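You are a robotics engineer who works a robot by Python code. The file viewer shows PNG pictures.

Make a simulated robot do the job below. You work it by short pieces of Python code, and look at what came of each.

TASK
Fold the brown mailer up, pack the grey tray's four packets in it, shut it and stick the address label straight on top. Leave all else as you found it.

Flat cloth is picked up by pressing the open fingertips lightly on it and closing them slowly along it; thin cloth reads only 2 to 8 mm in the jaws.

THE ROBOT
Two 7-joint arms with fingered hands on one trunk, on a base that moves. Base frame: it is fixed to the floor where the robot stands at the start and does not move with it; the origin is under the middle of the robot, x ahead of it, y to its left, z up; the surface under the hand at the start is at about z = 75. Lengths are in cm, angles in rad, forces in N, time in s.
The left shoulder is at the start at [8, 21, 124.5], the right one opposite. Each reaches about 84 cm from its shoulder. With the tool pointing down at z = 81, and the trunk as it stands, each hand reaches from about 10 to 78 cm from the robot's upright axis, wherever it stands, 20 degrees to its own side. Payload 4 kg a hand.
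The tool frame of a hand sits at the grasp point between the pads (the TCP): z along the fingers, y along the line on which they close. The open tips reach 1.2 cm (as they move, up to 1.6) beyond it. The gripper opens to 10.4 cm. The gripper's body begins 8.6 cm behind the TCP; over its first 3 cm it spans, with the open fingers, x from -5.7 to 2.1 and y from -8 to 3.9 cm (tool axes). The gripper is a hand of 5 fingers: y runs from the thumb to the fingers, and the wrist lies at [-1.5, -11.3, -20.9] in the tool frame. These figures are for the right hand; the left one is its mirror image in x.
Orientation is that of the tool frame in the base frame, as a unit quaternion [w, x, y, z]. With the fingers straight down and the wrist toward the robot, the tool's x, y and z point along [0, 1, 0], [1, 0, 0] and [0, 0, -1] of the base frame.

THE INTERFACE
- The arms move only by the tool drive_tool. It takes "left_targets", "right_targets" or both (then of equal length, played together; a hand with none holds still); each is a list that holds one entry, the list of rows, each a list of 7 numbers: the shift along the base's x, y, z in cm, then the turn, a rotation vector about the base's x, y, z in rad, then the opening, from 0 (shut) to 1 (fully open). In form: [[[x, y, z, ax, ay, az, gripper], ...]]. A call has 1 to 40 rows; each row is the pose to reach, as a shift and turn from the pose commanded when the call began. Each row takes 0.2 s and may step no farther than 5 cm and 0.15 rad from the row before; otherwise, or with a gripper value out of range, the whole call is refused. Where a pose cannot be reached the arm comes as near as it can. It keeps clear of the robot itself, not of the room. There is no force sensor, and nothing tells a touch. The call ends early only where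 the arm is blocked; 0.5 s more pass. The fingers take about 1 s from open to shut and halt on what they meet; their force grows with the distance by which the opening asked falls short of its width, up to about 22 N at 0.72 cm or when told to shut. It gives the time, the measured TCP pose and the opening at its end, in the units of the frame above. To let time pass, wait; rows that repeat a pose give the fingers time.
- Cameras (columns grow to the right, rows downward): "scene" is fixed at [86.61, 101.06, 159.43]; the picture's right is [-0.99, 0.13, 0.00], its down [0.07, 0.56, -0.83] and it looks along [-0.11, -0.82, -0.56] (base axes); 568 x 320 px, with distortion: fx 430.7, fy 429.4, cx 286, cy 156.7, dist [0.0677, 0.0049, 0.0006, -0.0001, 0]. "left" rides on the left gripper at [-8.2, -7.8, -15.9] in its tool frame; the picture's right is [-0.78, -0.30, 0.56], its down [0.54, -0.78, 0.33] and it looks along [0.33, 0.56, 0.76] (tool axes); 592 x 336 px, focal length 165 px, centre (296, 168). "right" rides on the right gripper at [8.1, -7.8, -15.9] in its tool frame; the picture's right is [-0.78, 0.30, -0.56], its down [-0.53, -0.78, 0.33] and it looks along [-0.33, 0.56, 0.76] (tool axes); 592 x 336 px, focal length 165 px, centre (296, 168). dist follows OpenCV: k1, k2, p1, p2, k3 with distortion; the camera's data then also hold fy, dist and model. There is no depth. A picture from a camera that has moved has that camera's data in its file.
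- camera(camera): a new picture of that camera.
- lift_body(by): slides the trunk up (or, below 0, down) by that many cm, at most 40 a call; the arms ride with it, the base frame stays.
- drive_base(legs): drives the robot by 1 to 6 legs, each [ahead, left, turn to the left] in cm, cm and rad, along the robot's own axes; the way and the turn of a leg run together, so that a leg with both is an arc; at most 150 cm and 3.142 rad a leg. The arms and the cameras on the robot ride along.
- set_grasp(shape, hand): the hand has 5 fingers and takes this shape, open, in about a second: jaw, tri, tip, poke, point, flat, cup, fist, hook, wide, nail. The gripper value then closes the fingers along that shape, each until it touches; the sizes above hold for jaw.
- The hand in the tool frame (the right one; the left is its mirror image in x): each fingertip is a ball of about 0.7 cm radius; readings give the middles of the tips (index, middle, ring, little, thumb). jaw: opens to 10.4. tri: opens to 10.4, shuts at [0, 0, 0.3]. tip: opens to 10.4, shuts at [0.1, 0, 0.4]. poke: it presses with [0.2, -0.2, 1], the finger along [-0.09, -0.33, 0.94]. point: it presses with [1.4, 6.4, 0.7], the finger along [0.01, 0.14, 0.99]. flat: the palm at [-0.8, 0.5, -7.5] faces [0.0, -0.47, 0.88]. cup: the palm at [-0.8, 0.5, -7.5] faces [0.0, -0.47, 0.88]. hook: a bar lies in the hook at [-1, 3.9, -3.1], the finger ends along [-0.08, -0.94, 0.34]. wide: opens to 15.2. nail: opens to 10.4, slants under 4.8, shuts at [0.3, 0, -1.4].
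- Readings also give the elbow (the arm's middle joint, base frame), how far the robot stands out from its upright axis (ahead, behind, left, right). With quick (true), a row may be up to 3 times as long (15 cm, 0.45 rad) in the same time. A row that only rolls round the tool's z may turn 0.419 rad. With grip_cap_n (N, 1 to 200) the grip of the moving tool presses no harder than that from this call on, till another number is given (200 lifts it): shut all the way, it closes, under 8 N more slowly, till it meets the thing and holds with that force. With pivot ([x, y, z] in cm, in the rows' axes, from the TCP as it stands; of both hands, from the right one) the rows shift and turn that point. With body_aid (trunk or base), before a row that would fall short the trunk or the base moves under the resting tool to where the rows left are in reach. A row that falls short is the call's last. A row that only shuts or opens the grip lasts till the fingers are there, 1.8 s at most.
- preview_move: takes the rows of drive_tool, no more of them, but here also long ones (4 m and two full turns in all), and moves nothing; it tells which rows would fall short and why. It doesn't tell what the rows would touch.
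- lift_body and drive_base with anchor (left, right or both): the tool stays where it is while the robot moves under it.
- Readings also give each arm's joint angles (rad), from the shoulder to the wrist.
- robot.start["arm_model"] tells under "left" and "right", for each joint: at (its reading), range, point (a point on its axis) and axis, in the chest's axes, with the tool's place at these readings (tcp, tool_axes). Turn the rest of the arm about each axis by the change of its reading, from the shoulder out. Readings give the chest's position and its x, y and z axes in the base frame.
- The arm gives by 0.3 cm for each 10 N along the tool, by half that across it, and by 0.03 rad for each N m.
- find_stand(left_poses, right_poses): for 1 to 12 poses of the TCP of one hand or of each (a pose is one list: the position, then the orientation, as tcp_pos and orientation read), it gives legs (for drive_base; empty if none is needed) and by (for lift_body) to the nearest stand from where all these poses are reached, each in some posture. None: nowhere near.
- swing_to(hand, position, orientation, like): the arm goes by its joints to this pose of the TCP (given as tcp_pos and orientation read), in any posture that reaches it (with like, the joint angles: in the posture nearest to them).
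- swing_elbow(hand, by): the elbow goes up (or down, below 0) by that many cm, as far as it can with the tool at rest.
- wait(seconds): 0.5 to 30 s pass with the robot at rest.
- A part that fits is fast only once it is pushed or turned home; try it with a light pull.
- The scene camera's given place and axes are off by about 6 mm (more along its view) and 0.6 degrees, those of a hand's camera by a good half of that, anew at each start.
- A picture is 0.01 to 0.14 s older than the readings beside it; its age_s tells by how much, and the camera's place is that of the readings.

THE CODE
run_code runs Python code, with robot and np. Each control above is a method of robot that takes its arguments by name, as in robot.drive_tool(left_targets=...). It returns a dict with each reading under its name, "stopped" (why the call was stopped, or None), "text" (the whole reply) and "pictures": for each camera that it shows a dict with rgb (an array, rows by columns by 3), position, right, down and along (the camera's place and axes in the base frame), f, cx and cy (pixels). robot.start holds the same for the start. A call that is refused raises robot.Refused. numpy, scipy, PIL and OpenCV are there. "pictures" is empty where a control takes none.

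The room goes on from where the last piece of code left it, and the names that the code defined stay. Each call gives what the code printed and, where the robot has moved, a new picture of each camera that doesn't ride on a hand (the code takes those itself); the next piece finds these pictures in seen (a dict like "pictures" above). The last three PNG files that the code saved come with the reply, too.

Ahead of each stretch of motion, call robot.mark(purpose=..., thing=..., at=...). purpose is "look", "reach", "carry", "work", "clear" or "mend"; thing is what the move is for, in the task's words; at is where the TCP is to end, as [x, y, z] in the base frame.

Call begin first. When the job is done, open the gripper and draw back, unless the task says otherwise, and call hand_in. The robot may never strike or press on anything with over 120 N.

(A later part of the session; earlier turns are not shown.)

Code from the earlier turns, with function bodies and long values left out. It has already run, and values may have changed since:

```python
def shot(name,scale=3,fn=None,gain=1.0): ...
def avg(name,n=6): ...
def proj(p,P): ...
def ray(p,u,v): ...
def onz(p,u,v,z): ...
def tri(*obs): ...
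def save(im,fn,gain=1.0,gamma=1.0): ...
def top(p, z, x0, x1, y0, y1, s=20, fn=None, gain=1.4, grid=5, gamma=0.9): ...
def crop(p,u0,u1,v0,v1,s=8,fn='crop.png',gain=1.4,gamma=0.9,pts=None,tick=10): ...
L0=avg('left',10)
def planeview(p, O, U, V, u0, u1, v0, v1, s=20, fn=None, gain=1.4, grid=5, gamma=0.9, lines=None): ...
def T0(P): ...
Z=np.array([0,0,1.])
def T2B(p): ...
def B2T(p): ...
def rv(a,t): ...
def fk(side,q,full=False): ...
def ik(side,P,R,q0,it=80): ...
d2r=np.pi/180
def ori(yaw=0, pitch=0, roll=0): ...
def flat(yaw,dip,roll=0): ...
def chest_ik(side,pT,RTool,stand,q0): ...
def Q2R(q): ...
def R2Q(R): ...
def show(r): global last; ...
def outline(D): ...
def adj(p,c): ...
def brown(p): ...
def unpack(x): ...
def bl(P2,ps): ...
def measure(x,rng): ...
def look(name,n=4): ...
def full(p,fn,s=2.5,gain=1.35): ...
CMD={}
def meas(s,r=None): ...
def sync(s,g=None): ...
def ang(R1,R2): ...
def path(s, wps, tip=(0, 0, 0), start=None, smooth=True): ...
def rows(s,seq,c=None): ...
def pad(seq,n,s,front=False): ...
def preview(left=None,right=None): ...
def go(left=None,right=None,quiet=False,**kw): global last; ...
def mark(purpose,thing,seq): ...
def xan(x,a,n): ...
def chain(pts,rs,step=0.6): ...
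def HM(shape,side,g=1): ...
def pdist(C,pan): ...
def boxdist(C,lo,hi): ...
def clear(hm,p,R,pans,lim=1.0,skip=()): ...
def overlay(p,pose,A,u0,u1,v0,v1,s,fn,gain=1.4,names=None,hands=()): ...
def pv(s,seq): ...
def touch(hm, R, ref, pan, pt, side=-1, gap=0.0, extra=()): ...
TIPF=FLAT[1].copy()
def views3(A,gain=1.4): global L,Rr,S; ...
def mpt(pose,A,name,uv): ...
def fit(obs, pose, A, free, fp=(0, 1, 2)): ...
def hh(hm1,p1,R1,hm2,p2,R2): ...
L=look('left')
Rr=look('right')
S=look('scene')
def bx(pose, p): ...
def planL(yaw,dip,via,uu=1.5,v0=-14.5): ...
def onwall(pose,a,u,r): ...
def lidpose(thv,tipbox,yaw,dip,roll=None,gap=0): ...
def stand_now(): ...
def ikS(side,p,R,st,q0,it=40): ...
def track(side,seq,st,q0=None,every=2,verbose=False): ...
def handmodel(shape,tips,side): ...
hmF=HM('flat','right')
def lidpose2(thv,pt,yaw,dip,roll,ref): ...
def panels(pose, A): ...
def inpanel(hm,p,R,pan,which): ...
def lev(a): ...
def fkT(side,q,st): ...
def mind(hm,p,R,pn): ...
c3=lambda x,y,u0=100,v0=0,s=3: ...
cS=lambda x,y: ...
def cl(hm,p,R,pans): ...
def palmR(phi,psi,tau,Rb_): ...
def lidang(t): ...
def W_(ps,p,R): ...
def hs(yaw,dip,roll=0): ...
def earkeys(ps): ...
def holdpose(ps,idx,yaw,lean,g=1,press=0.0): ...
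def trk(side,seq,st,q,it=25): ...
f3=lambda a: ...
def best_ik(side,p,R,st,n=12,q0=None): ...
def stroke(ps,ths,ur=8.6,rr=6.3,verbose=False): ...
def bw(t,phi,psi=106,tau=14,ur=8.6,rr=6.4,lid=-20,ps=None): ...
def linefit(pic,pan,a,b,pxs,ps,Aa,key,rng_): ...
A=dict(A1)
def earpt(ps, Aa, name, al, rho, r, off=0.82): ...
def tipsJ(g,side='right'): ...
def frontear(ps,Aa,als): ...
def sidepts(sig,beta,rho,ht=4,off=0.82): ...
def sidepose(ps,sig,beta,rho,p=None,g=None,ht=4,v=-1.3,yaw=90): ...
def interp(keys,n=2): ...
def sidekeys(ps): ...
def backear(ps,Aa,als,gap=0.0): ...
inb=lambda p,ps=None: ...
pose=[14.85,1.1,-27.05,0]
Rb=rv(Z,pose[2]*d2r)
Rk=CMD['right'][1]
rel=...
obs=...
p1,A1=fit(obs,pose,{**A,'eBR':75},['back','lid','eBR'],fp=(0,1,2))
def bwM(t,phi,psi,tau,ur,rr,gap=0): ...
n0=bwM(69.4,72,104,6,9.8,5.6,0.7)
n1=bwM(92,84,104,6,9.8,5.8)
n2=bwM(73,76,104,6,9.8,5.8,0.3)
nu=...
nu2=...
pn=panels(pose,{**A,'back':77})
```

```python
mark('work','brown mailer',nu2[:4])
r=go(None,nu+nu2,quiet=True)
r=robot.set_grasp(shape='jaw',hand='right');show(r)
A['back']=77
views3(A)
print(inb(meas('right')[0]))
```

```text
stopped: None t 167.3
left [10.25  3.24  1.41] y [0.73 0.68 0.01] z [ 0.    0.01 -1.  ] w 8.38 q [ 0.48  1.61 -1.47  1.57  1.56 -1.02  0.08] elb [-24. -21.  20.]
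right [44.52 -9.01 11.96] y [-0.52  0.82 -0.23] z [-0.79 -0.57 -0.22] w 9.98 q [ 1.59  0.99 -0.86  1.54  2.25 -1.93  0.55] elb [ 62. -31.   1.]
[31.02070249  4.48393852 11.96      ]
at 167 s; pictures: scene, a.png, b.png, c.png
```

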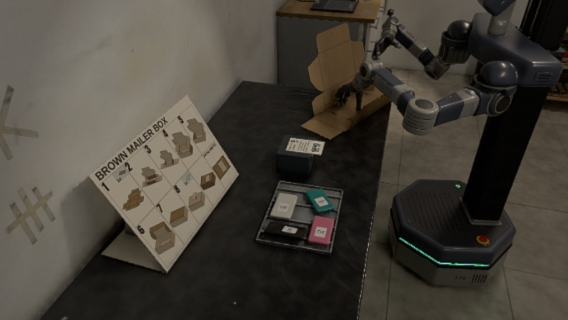

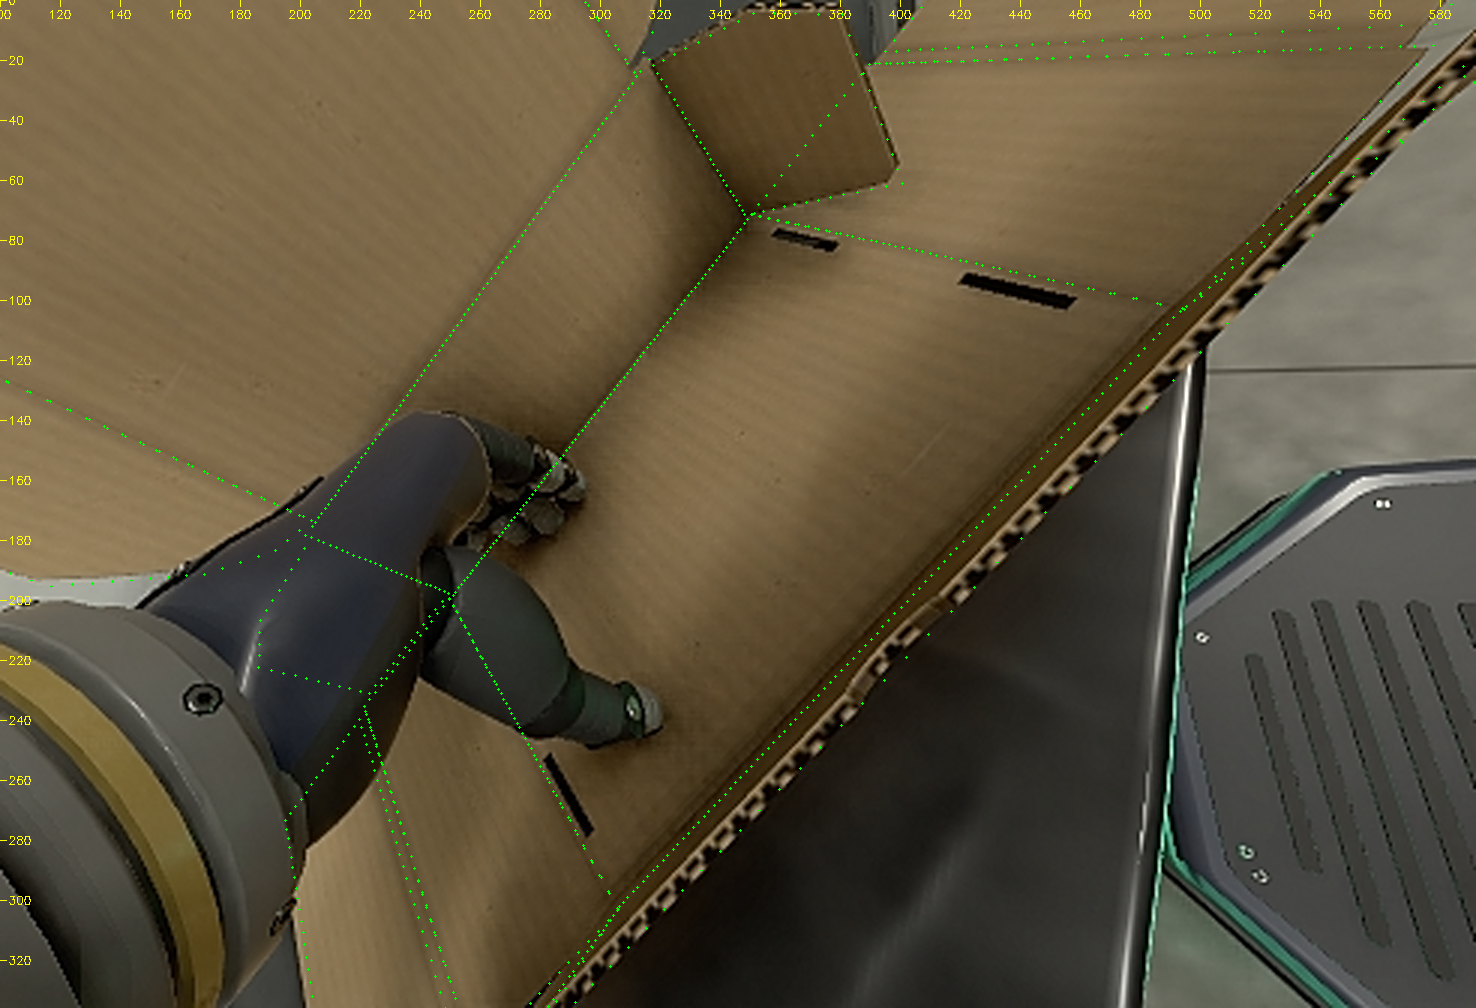

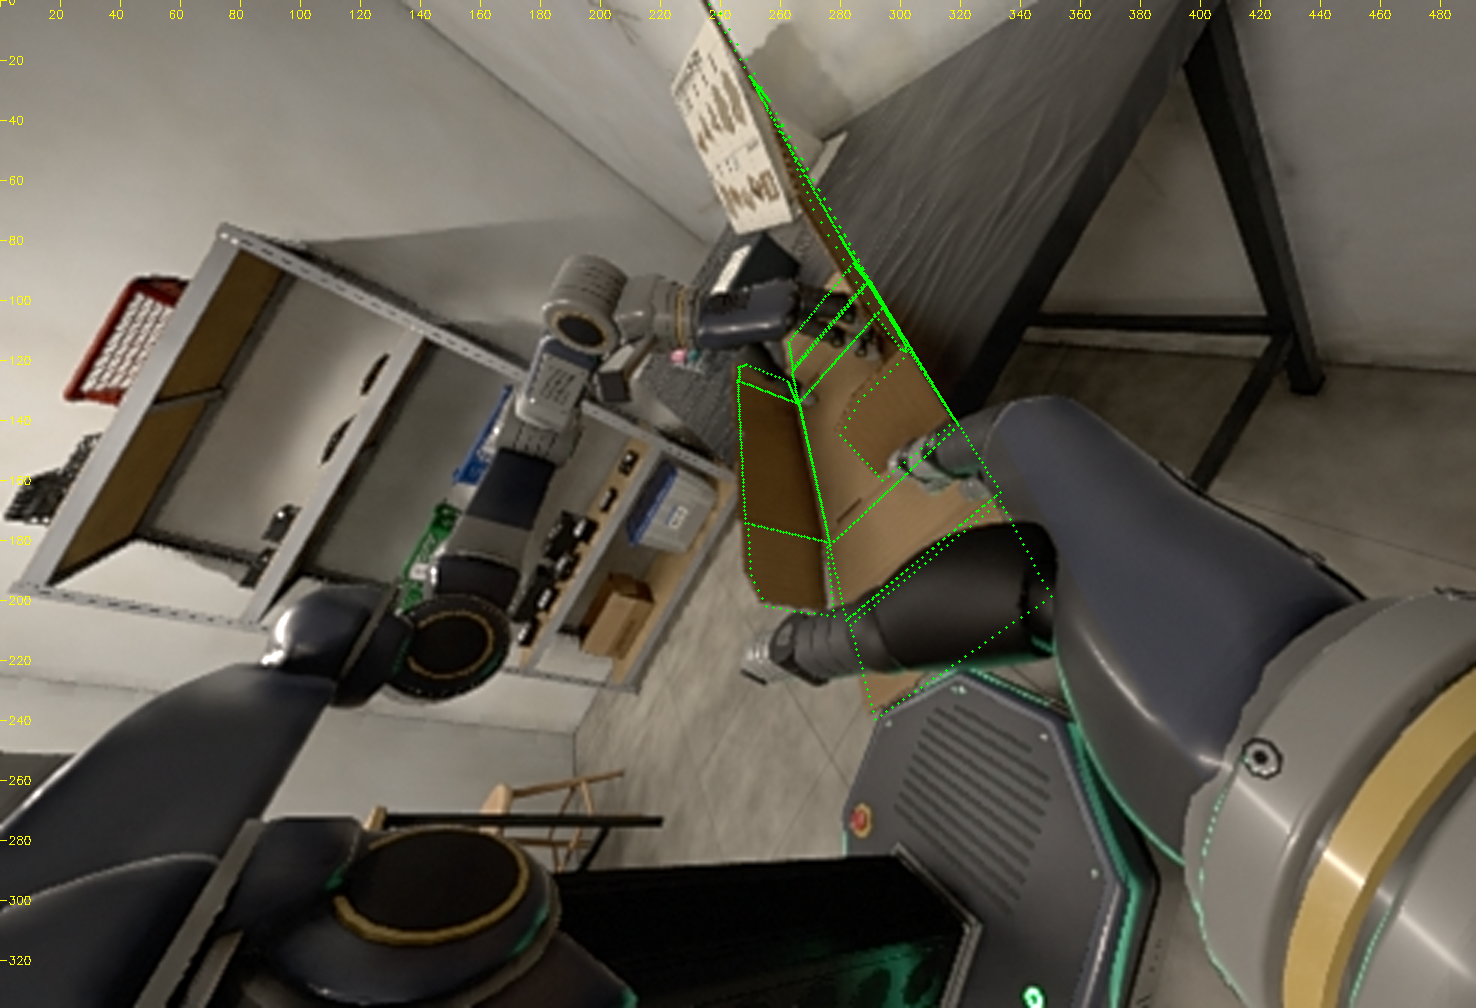

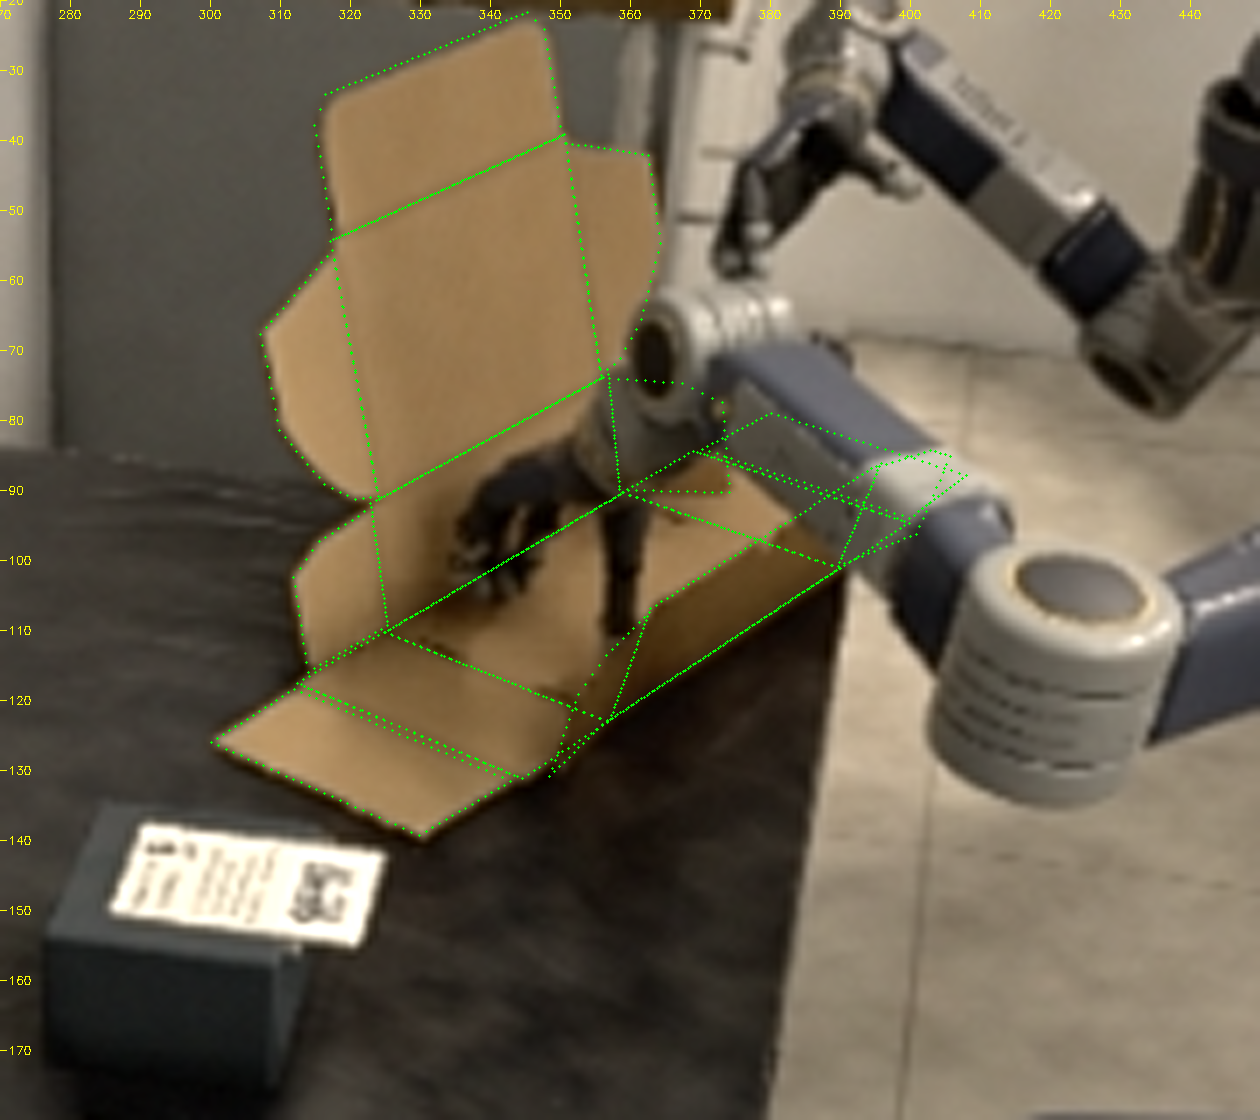

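```python
def leg_to(x,y,h):
    s=stand_now();d=np.array([x-s[0],y-s[1]]);dh=h-s[2];a=s[2]+dh/2
    f=np.array([-np.sin(a),np.cos(a)]);l=np.array([-np.cos(a),-np.sin(a)]);k=1 if abs(dh)<1e-3 else (dh/2)/np.sin(dh/2)
    return [round(float(d@f*k),1),round(float(d@l*k),1),round(float(dh),3)]
lg=leg_to(25.5,-56.5,0.35);print(lg)
pL0=meas('left')[0]
robot.mark(purpose='reach',thing='brown mailer',at=[float(v) for v in T2B(bx(pose,(17,-12,10))).round(1)])
r=robot.drive_base(legs=[lg],anchor='left');last=r;print(r['stopped'],stand_now(),meas('left')[0]-pL0)
r=robot.lift_body(by=18,anchor='both');show(r);print(stand_now(),meas('left')[0]-pL0,r['left_fingertips'])
sync('right',1.0);views3(A)
```

```text
[-11.1, -3.2, 0.13]
None [np.float64(25.46401311034768), np.float64(-56.03622075333098), 0.343, -31.11999999999999] [ 0.0730864  -0.04536935 -0.16      ]
stopped: None t 174.1
left [10.23  3.15  1.44] y [0.73 0.69 0.01] z [-0.    0.01 -1.  ] w 8.51 q [ 0.11  1.25 -1.49  0.81  1.64 -0.83 -0.62] elb [-11. -31.  27.]
right [ 45.78 -15.79  11.88] y [-0.62  0.75 -0.23] z [-0.71 -0.66 -0.22] w 10.39 q [ 1.68  0.67 -1.06  1.35  1.85 -1.98  0.06] elb [ 60. -39.  12.]
[np.float64(25.46401311034768), np.float64(-56.03622075333098), 0.343, -13.159999999999997] [-0.02844322 -0.08769825  0.03      ] [[-0.48, 4.82, 0.38], [1.1, 4.88, 0.29], [2.7, 5.0, 0.0], [4.22, 4.8, -1.5], [-0.06, -5.03, 0.35]]
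at 174 s; pictures: scene, a.png, b.png, c.png
```

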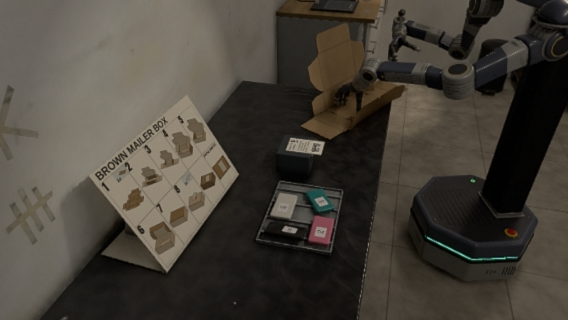

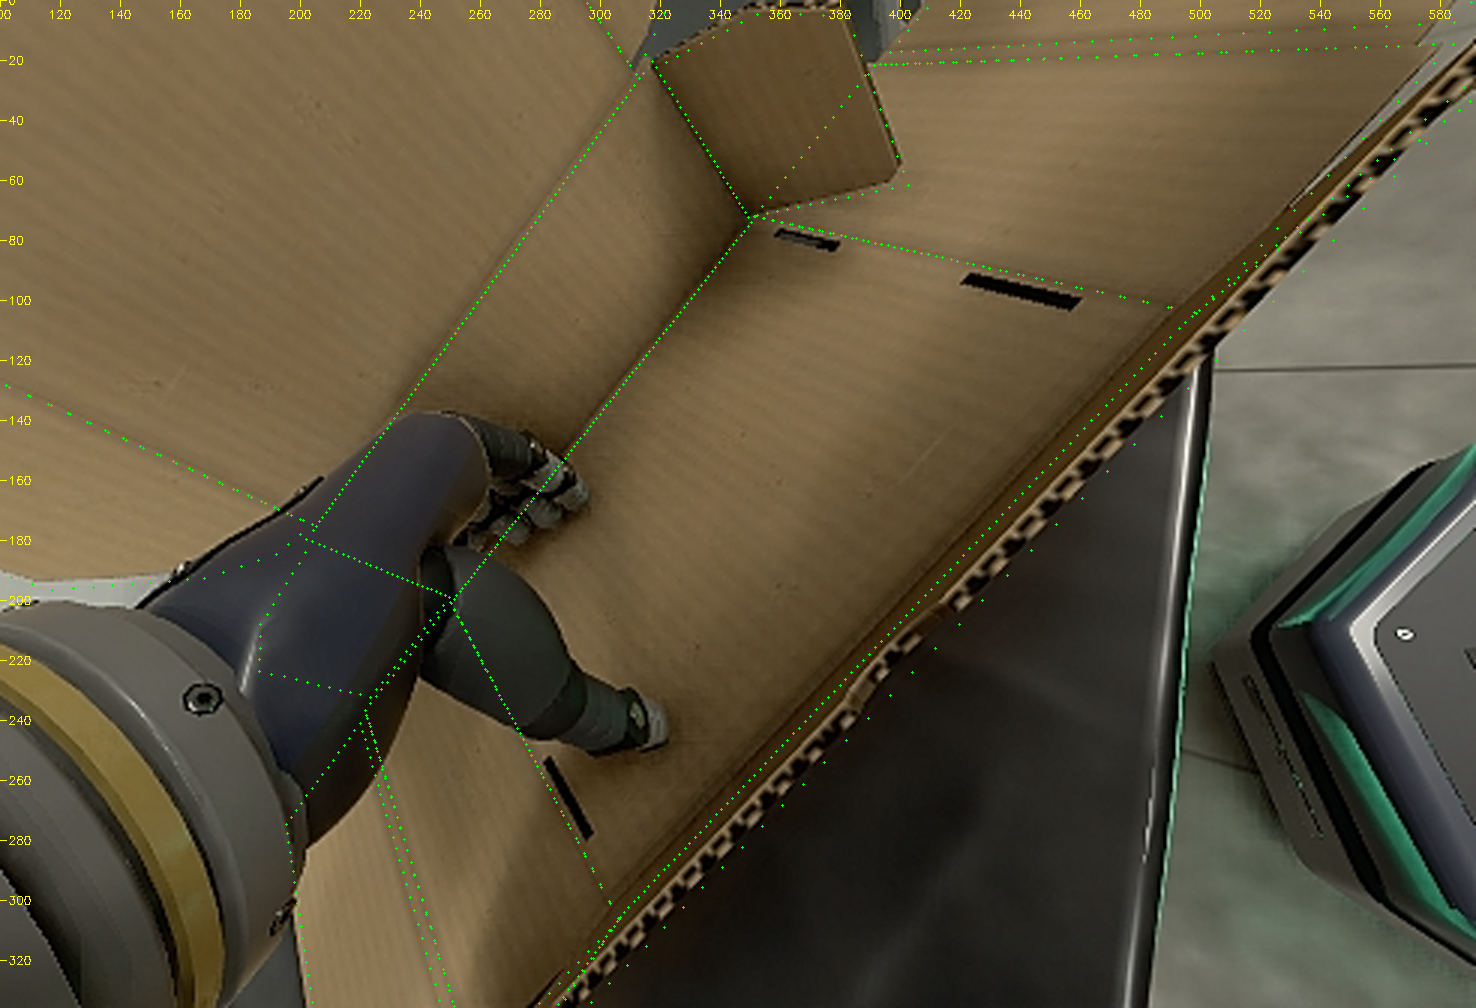

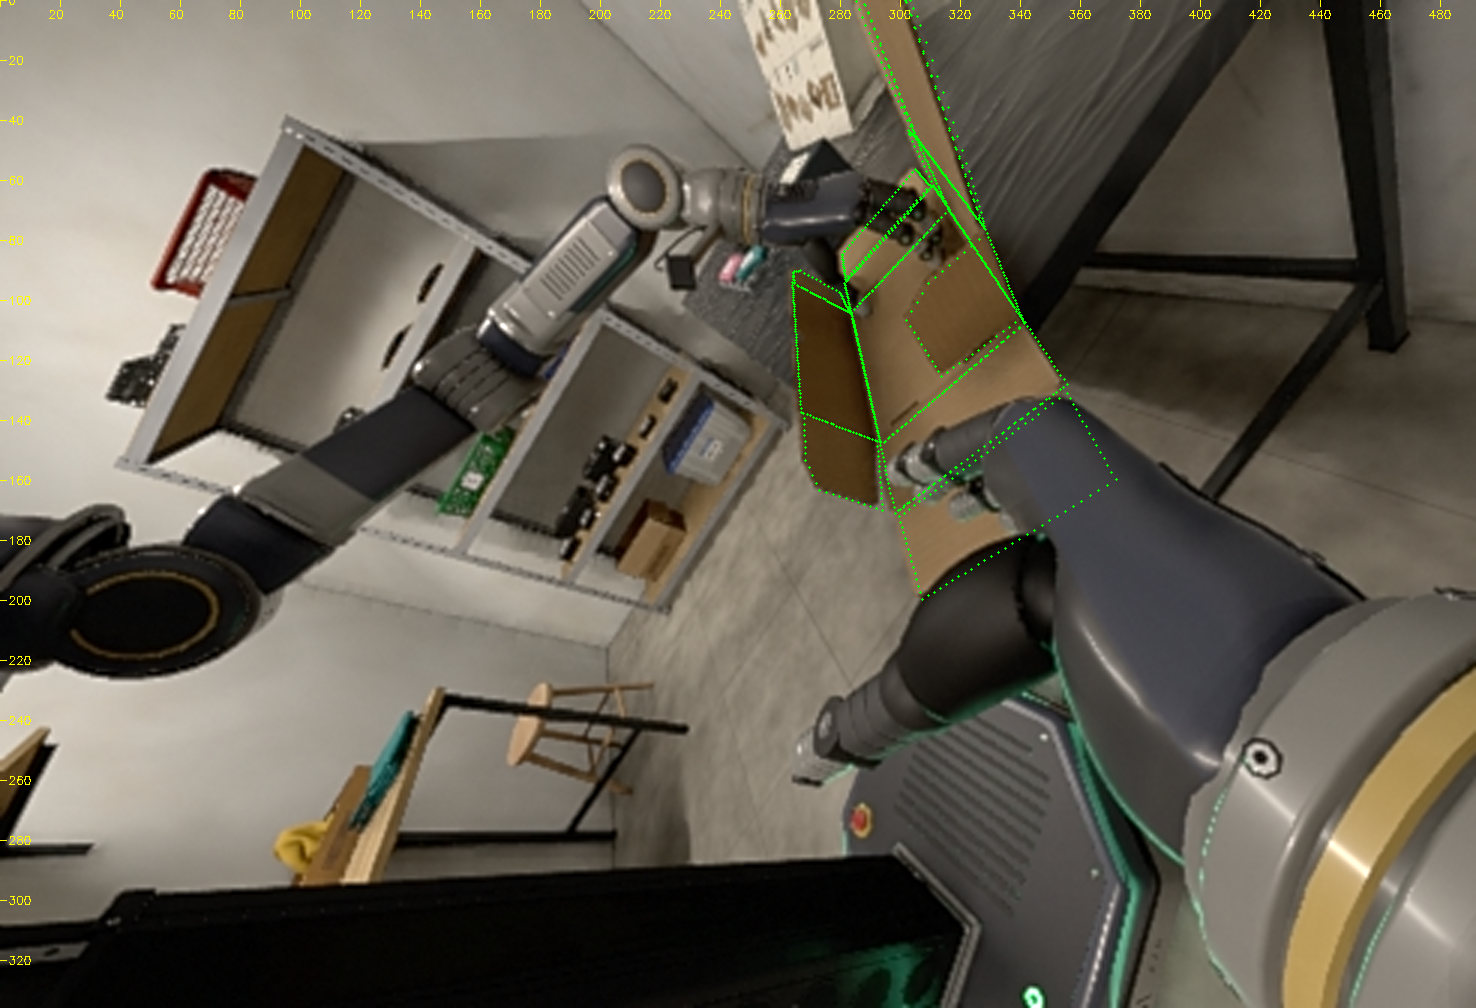

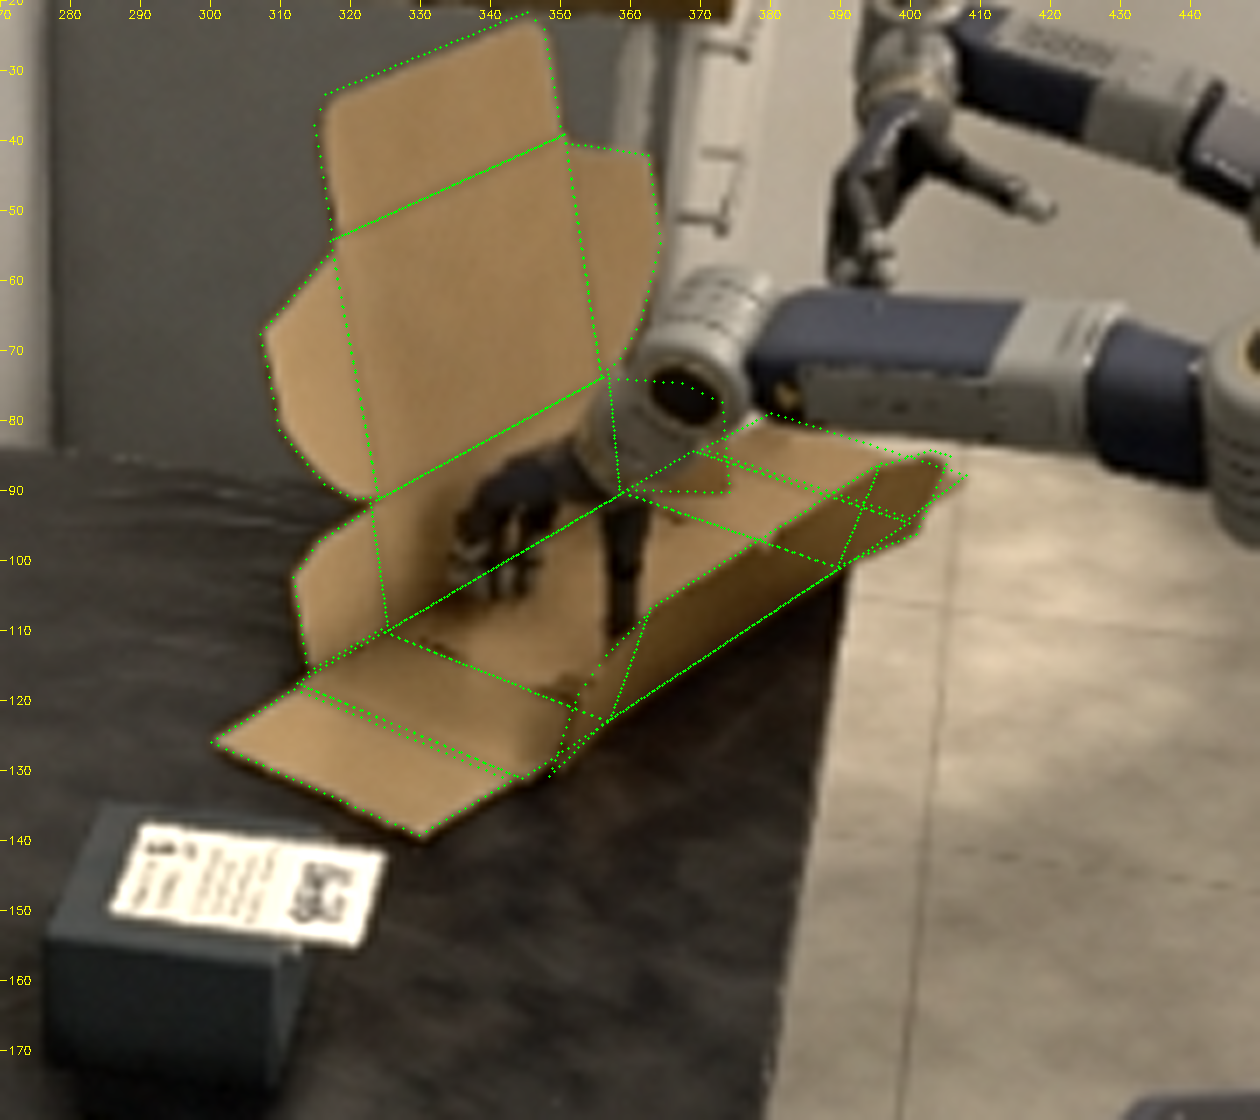

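```python
A.update(back=77.5,front=77.5,eBR=81)
sync('left',0.8);p,R,g=CMD['left'];lpr=path('left',[(p-[0,0,0.7],R,0.8,0.3)])
def fek(al,gap=0.0,thf=None):
    thf=thf or np.interp(al,[-9,25],[77.5,88]);yaw=np.interp(al,[0,90,155],[8,12,4]);g=np.interp(al,[0,60,85,112,135,157],[0.35,0.5,0.55,0.52,0.36,0.19])
    R=Rb@ori(yaw,0);hm=HM('jaw','right',g);pn=panels(pose,{**A,'front':thf,'eFR':al})
    Sx,lab=hm;m=np.isin(lab,['index','middle','ring','little'])
    p=touch((Sx[m],lab[m]),R,tipsJ(g)[0],pn['eFR'],(11.8+np.interp(al,[0,60,157],[3.8,4.8,5.2]),-7.7-4.6),gap=gap)
    return [p,R,float(g)],hm,pn
als=[-9,3,16,30,44,58,72,86,99,111,122,132,141,150,157];fe=[]
for al in als:
    k_,hm,pn=fek(al);fe.append(k_);print(al,inb(k_[0]+k_[1]@tipsJ(k_[2])[0]).round(1),inb(k_[0]+k_[1]@tipsJ(k_[2])[4]).round(1),clear(hm,k_[0],k_[1],pn,1.2))
f0=fek(-9,1.0)[0]
fpre=path('right',[(bx(pose,(25,-9,13.5)),Rb@ori(40,15,25),0.6,3),(f0[0]+Rb@[1,-0.6,4.5],f0[1],0.35,2.5),(f0[0],None,None,1.8)])
pn=panels(pose,A)
for i,q in enumerate(fpre): print(i,clear(HM('jaw','right',q[2]),q[0],q[1],pn,1.0),end=' ')
print();print(pv('right',fpre+fe));print(min((hh(HM('jaw','left',.8),*CMD['left'][:2],HM('jaw','right',k_[2]),k_[0],k_[1]) for k_ in fe),key=lambda s:float(s.split()[1])))
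```

```text
-9 [ 14.8 -13.7   3.4] [ 16.1 -18.7   3.5] ['eFR-middle 0.0']
3 [ 15.9 -12.1   4. ] [ 17.2 -17.2   4.1] ['eFR-middle 0.0']
16 [16.5 -9.7  4.4] [ 17.9 -15.1   4.5] ['eFR-middle 0.0']
30 [16.7 -7.7  4.6] [ 18.2 -13.4   4.7] ['eFR-index 0.0']
44 [16.5 -6.2  4.7] [ 18.1 -12.3   4.8] ['eFR-index 0.0']
58 [15.8 -4.7  4.7] [ 17.6 -11.1   4.8] ['eFR-index 0.0']
72 [14.7 -3.7  4.7] [ 16.6 -10.4   4.8] ['eFR-index 0.0']
86 [13.4 -3.1  4.8] [ 15.4 -10.    4.9] ['eFR-index 0.0']
99 [12.  -2.8  4.8] [13.9 -9.6  4.9] ['eFR-index 0.0']
111 [10.8 -2.9  4.8] [12.5 -9.6  4.9] ['front-thumb 0.6', 'eFR-index 0.0']
122 [ 9.8 -3.1  4.8] [11.3 -9.2  4.9] ['front-thumb 0.3', 'eFR-index 0.0']
132 [ 9.  -3.5  4.7] [10.2 -8.9  4.8] ['front-thumb 0.1', 'eFR-index 0.0']
141 [ 8.3 -4.   4.7] [ 9.4 -8.7  4.8] ['front-thumb -0.0', 'eFR-index 0.0']
150 [ 7.7 -4.6  4.7] [ 8.7 -8.5  4.8] ['front-thumb -0.1', 'eFR-index 0.0']
157 [ 7.3 -5.1  4.7] [ 8.2 -8.5  4.8] ['front-thumb -0.2', 'eFR-index 0.0']
0 [] 1 [] 2 [] 3 [] 4 [] 5 [] 6 [] 7 [] 8 [] 9 [] 10 [] 11 [] 12 [] 13 [] 14 [] 15 [] 16 [] 
right hand would fall short: row 9, 10, 11, 12, 13, 14, 15, 16, 17, 18, 19, 20, 21, 22, 23, 24, 25, 26, 27, 28, 29, 30, 31, 32 (row 9: the arm would meet the robot's body; short by 1.9 cm and 0.122 rad; another posture of the arm reaches the last pose; with bo
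cam/cam 1.2
at 174 s; pictures: scene
```

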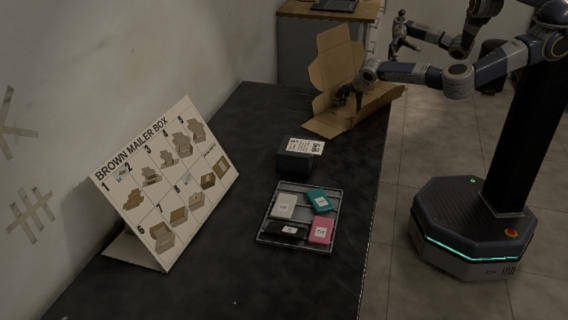

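```python
def fek(al,gap=0.0,thf=None,Y=(45,40,30),pit=10,rol=0):
    thf=thf or np.interp(al,[-9,25],[77.5,88]);yaw=np.interp(al,[0,90,155],Y);g=np.interp(al,[0,60,85,112,135,157],[0.3,0.5,0.6,0.6,0.45,0.27])
    R=Rb@ori(yaw,pit,rol);hm=HM('jaw','right',g);pn=panels(pose,{**A,'front':thf,'eFR':al})
    Sx,lab=hm;m=np.isin(lab,['index','middle','ring','little'])
    p=touch((Sx[m],lab[m]),R,tipsJ(g)[0],pn['eFR'],(11.8+np.interp(al,[0,60,157],[3.2,4.8,5.2]),-7.7-4.8),gap=gap)
    return [p,R,float(g)],hm,pn
for Y,pit,rol in(((45,40,30),10,0),((60,45,30),10,0),((45,40,30),10,15),((60,45,30),15,15),((35,35,25),15,20)):
    fe=[fek(al,Y=Y,pit=pit,rol=rol)[0] for al in als];f0=fek(-9,1.0,Y=Y,pit=pit,rol=rol)[0]
    fpre=path('right',[(f0[0]+Rb@[1,-0.6,5.5],f0[1],0.3,2.5),(f0[0],None,None,1.8)])
    print(Y,pit,rol,pv('right',fpre+fe)[:200], len(fpre))
    a=trk('right',fpre+fe,stand_now(),np.array(last['right_joint angles']),10);print('    ',f3(a),a[3].round(2))
```

```text
(45, 40, 30) 10 0 every row is in reach 14
     (0.3, 0.0, 29.0) [ 0.57  0.37 -1.27  1.96 -0.34 -1.62  0.96]
(60, 45, 30) 10 0 every row is in reach 14
     (0.4, 0.0, 34.0) [ 1.57 -0.36 -1.88  1.96 -0.72 -1.29  0.41]
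(45, 40, 30) 10 15 right hand would fall short: row 5, 6, 10, 11, 12, 13, 14, 15, 16 (row 5: joint 1, 6 at its end (1 is at the shoulder); short by 1.9 cm and 0.07 rad; another posture of the arm reaches the last pose;  14
     (1.9, 0.0, 34.0) [ 1.36 -0.41 -1.48  2.05 -0.43 -1.12  0.33]
(60, 45, 30) 15 15 right hand would fall short: row 5 (row 5: joint 1, 6 at its end (1 is at the shoulder); short by 1.4 cm and 0.052 rad; another posture of the arm reaches the last pose; with body_aid the robot looks  14
     (1.9, 0.0, 34.0) [ 1.4  -0.86 -1.22  2.05 -0.43 -0.76 -0.14]
(35, 35, 25) 15 20 right hand would fall short: row 4, 5, 8, 9, 10, 11, 12, 13, 14, 15, 16, 17 (row 4: joint 1, 6 at its end (1 is at the shoulder); short by 0.8 cm and 0.035 rad; another posture of the arm reaches the  14
     (2.2, 0.0, 34.0) [ 1.19 -0.57 -1.26  2.04 -0.54 -0.86  0.41]
at 174 s; pictures: scene
```

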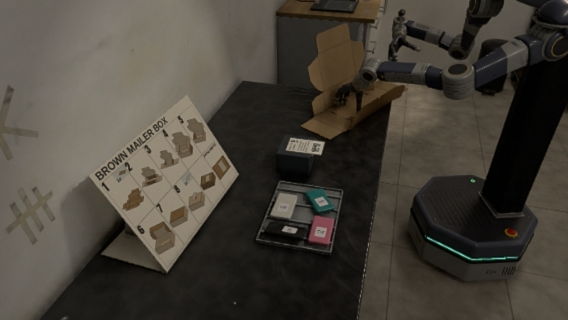

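```python
Y=(50,42,30);fe=[]
hmLh=HM('jaw','left',.8)
for al in als:
    k_,hm,pn=fek(al,Y=Y);fe.append(k_);print(al,inb(k_[0]+k_[1]@tipsJ(k_[2])[0]).round(1),inb(k_[0]+k_[1]@tipsJ(k_[2])[4]).round(1),clear(hm,k_[0],k_[1],pn,1.2),hh(hmLh,*CMD['left'][:2],hm,k_[0],k_[1]))
f0=fek(-9,1.0,Y=Y)[0]
fpre=path('right',[(f0[0]+Rb@[1,-0.6,5.5],f0[1],0.3,2.5),(f0[0],None,None,1.8)])
pn=panels(pose,A)
for i,q in enumerate(fpre): print(i,clear(HM('jaw','right',q[2]),q[0],q[1],pn,1.0),end=' ')
sk=sidekeys(pose)
via=[W_(pose,(20,-4,9),ori(60,20)),W_(pose,(35,-2,3),ori(85,45))]
print();print(pv('right',fpre[1::2]+fe[::2]+via+sk))
```

```text
-9 [ 14.  -14.9   3.3] [ 17.9 -17.4   2.6] ['eFR-little 0.0'] cam/palm 13.2
3 [ 15.3 -13.    4. ] [ 19.3 -15.5   3.3] ['eFR-little 0.0'] cam/palm 13.7
16 [ 16.3 -10.7   4.6] [ 20.5 -13.6   3.8] ['eFR-ring 0.0'] cam/palm 14.4
30 [16.7 -8.3  4.8] [ 21.2 -11.7   3.9] ['eFR-middle 0.0'] cam/palm 14.9
44 [16.5 -6.4  4.8] [ 21.3 -10.2   3.9] ['eFR-middle 0.0'] cam/palm 15.1
58 [15.7 -4.7  4.9] [20.7 -8.9  3.9] ['eFR-middle 0.0'] cam/palm 14.8
72 [14.7 -3.7  4.9] [20.  -8.4  3.8] ['eFR-index 0.0'] cam/palm 14.2
86 [13.4 -3.1  5. ] [19.  -8.3  3.7] ['eFR-index 0.0'] cam/palm 13.4
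99 [12.2 -2.8  5. ] [17.6 -8.2  3.7] ['eFR-index 0.0'] cam/palm 12.3
111 [11.  -2.8  5. ] [16.2 -8.5  3.7] ['eFR-index 0.0', 'eBR-ring 1.2'] cam/palm 11.2
122 [ 9.9 -3.1  5. ] [14.5 -8.4  3.8] ['eFR-index 0.0'] cam/palm 10.0
132 [ 9.  -3.5  4.9] [13.  -8.4  3.9] ['front-thumb 0.5', 'eFR-index 0.0'] cam/palm 9.0
141 [ 8.3 -4.   4.9] [11.8 -8.4  4. ] ['front-thumb -0.3', 'eFR-thumb -0.3'] cam/palm 8.1
150 [ 7.7 -4.6  4.9] [10.7 -8.4  4.2] ['front-thumb -0.2', 'eFR-index 0.0'] cam/palm 7.3
157 [ 7.3 -5.1  4.9] [10.  -8.5  4.2] ['front-thumb -0.2', 'eFR-index 0.0'] cam/palm 6.6
0 [] 1 [] 2 [] 3 [] 4 [] 5 [] 6 [] 7 [] 8 [] 9 [] 10 [] 11 [] 12 [] 13 [] 
every row is in reach
at 174 s; pictures: scene
```

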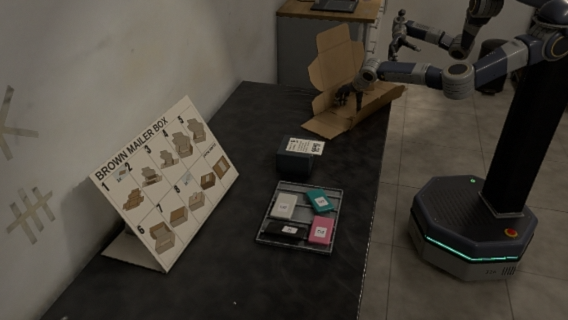

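```python
def fek(al,gap=0.0,thf=None,pit=10):
    thf=thf or np.interp(al,[-9,25],[77.5,88]);yaw=np.interp(al,[0,70,120,157],[48,42,28,25]);g=np.interp(al,[0,50,100,138,148,154,158],[0.3,0.45,0.68,0.66,0.5,0.34,0.24])
    R=Rb@ori(yaw,pit);hm=HM('jaw','right',g);pn=panels(pose,{**A,'front':thf,'eFR':al})
    Sx,lab=hm;m=np.isin(lab,['index','middle','ring','little'])
    p=touch((Sx[m],lab[m]),R,tipsJ(g)[0],pn['eFR'],(11.8+np.interp(al,[0,60,157],[3.2,4.8,5.2]),-7.7-4.8),gap=gap)
    return [p,R,float(g)],hm,pn
als=[-9,3,16,30,44,58,72,86,99,111,122,132,141,148,154,158];fe=[]
for al in als:
    k_,hm,pn=fek(al);fe.append(k_)
    if al>100:print(al,inb(k_[0]+k_[1]@tipsJ(k_[2])[0]).round(1),inb(k_[0]+k_[1]@tipsJ(k_[2])[4]).round(1),clear(hm,k_[0],k_[1],pn,1.2),hh(hmLh,*CMD['left'][:2],hm,k_[0],k_[1]))
f0=fek(-9,1.0)[0]
fpre=path('right',[(f0[0]+Rb@[1,-0.6,5.5],f0[1],0.3,2.5),(f0[0],None,None,1.8)])
t=pv('right',fpre+fe);print(t);assert t.startswith('every')
mark('reach','brown mailer',fpre)
r=go(pad(lpr,len(fpre),'left'),fpre,quiet=True);print((meas('left')[0]-CMD['left'][0]).round(2),r['left_fingertips'])
mark('work','brown mailer',fe)
r=go(None,fe)
views3({**A,'eFR':155,'front':88})
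```

```text
111 [10.9 -2.8  5. ] [15.7 -9.8  3.6] ['eFR-index 0.0'] cam/cam 10.3
122 [ 9.9 -3.1  5. ] [ 14.3 -10.2   3.6] ['eFR-index 0.0'] cam/cam 9.1
132 [ 9.  -3.5  4.9] [ 13.3 -10.6   3.6] ['eFR-index 0.0'] cam/cam 8.5
141 [ 8.3 -4.   4.9] [ 12.3 -10.7   3.7] ['eFR-index 0.0'] cam/palm 8.0
148 [ 7.9 -4.4  4.9] [ 11.3 -10.1   3.9] ['eFR-index 0.0'] cam/palm 7.3
154 [ 7.5 -4.9  4.9] [10.2 -9.1  4.1] ['front-thumb 0.4', 'eFR-index 0.0'] cam/palm 6.7
158 [ 7.3 -5.2  4.9] [ 9.5 -8.5  4.3] ['front-thumb -0.2', 'eFR-index 0.0'] cam/palm 6.3
every row is in reach
[0.06 0.1  0.64] [[-0.48, 4.82, 0.38], [1.1, 4.88, 0.29], [2.7, 5.0, 0.0], [4.22, 4.8, -1.5], [-0.06, -5.03, 0.35]]
stopped: None t 181.6
left [10.1   3.47  1.52] y [0.73 0.69 0.02] z [ 0.    0.03 -1.  ] w 8.26 q [ 0.11  1.24 -1.48  0.8   1.64 -0.82 -0.63] elb [-11. -31.  27.]
right [19.55 -9.02  5.15] y [0.04 0.98 0.18] z [ 0.01  0.18 -0.98] w 2.63 q [ 0.29  0.3  -0.98  1.93 -0.48 -1.67  0.96] elb [ 44. -34.   7.]
left err [-0.12  0.32  0.78] 0.015 tips [[-0.48, 4.82, 0.38], [0.96, 4.93, 0.37], [2.7, 5.0, 0.0], [4.22, 4.8, -1.5], [-0.06, -5.03, 0.35]]
right err [ 0.03 -0.21  0.23] 0.008 tips [[0.64, 2.0, 0.4], [-1.09, 1.77, 0.4], [-2.71, 1.97, 0.01], [-4.31, 4.06, -1.2], [0.0, -2.23, 0.3]]
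at 182 s; pictures: scene, a.png, b.png, c.png
```

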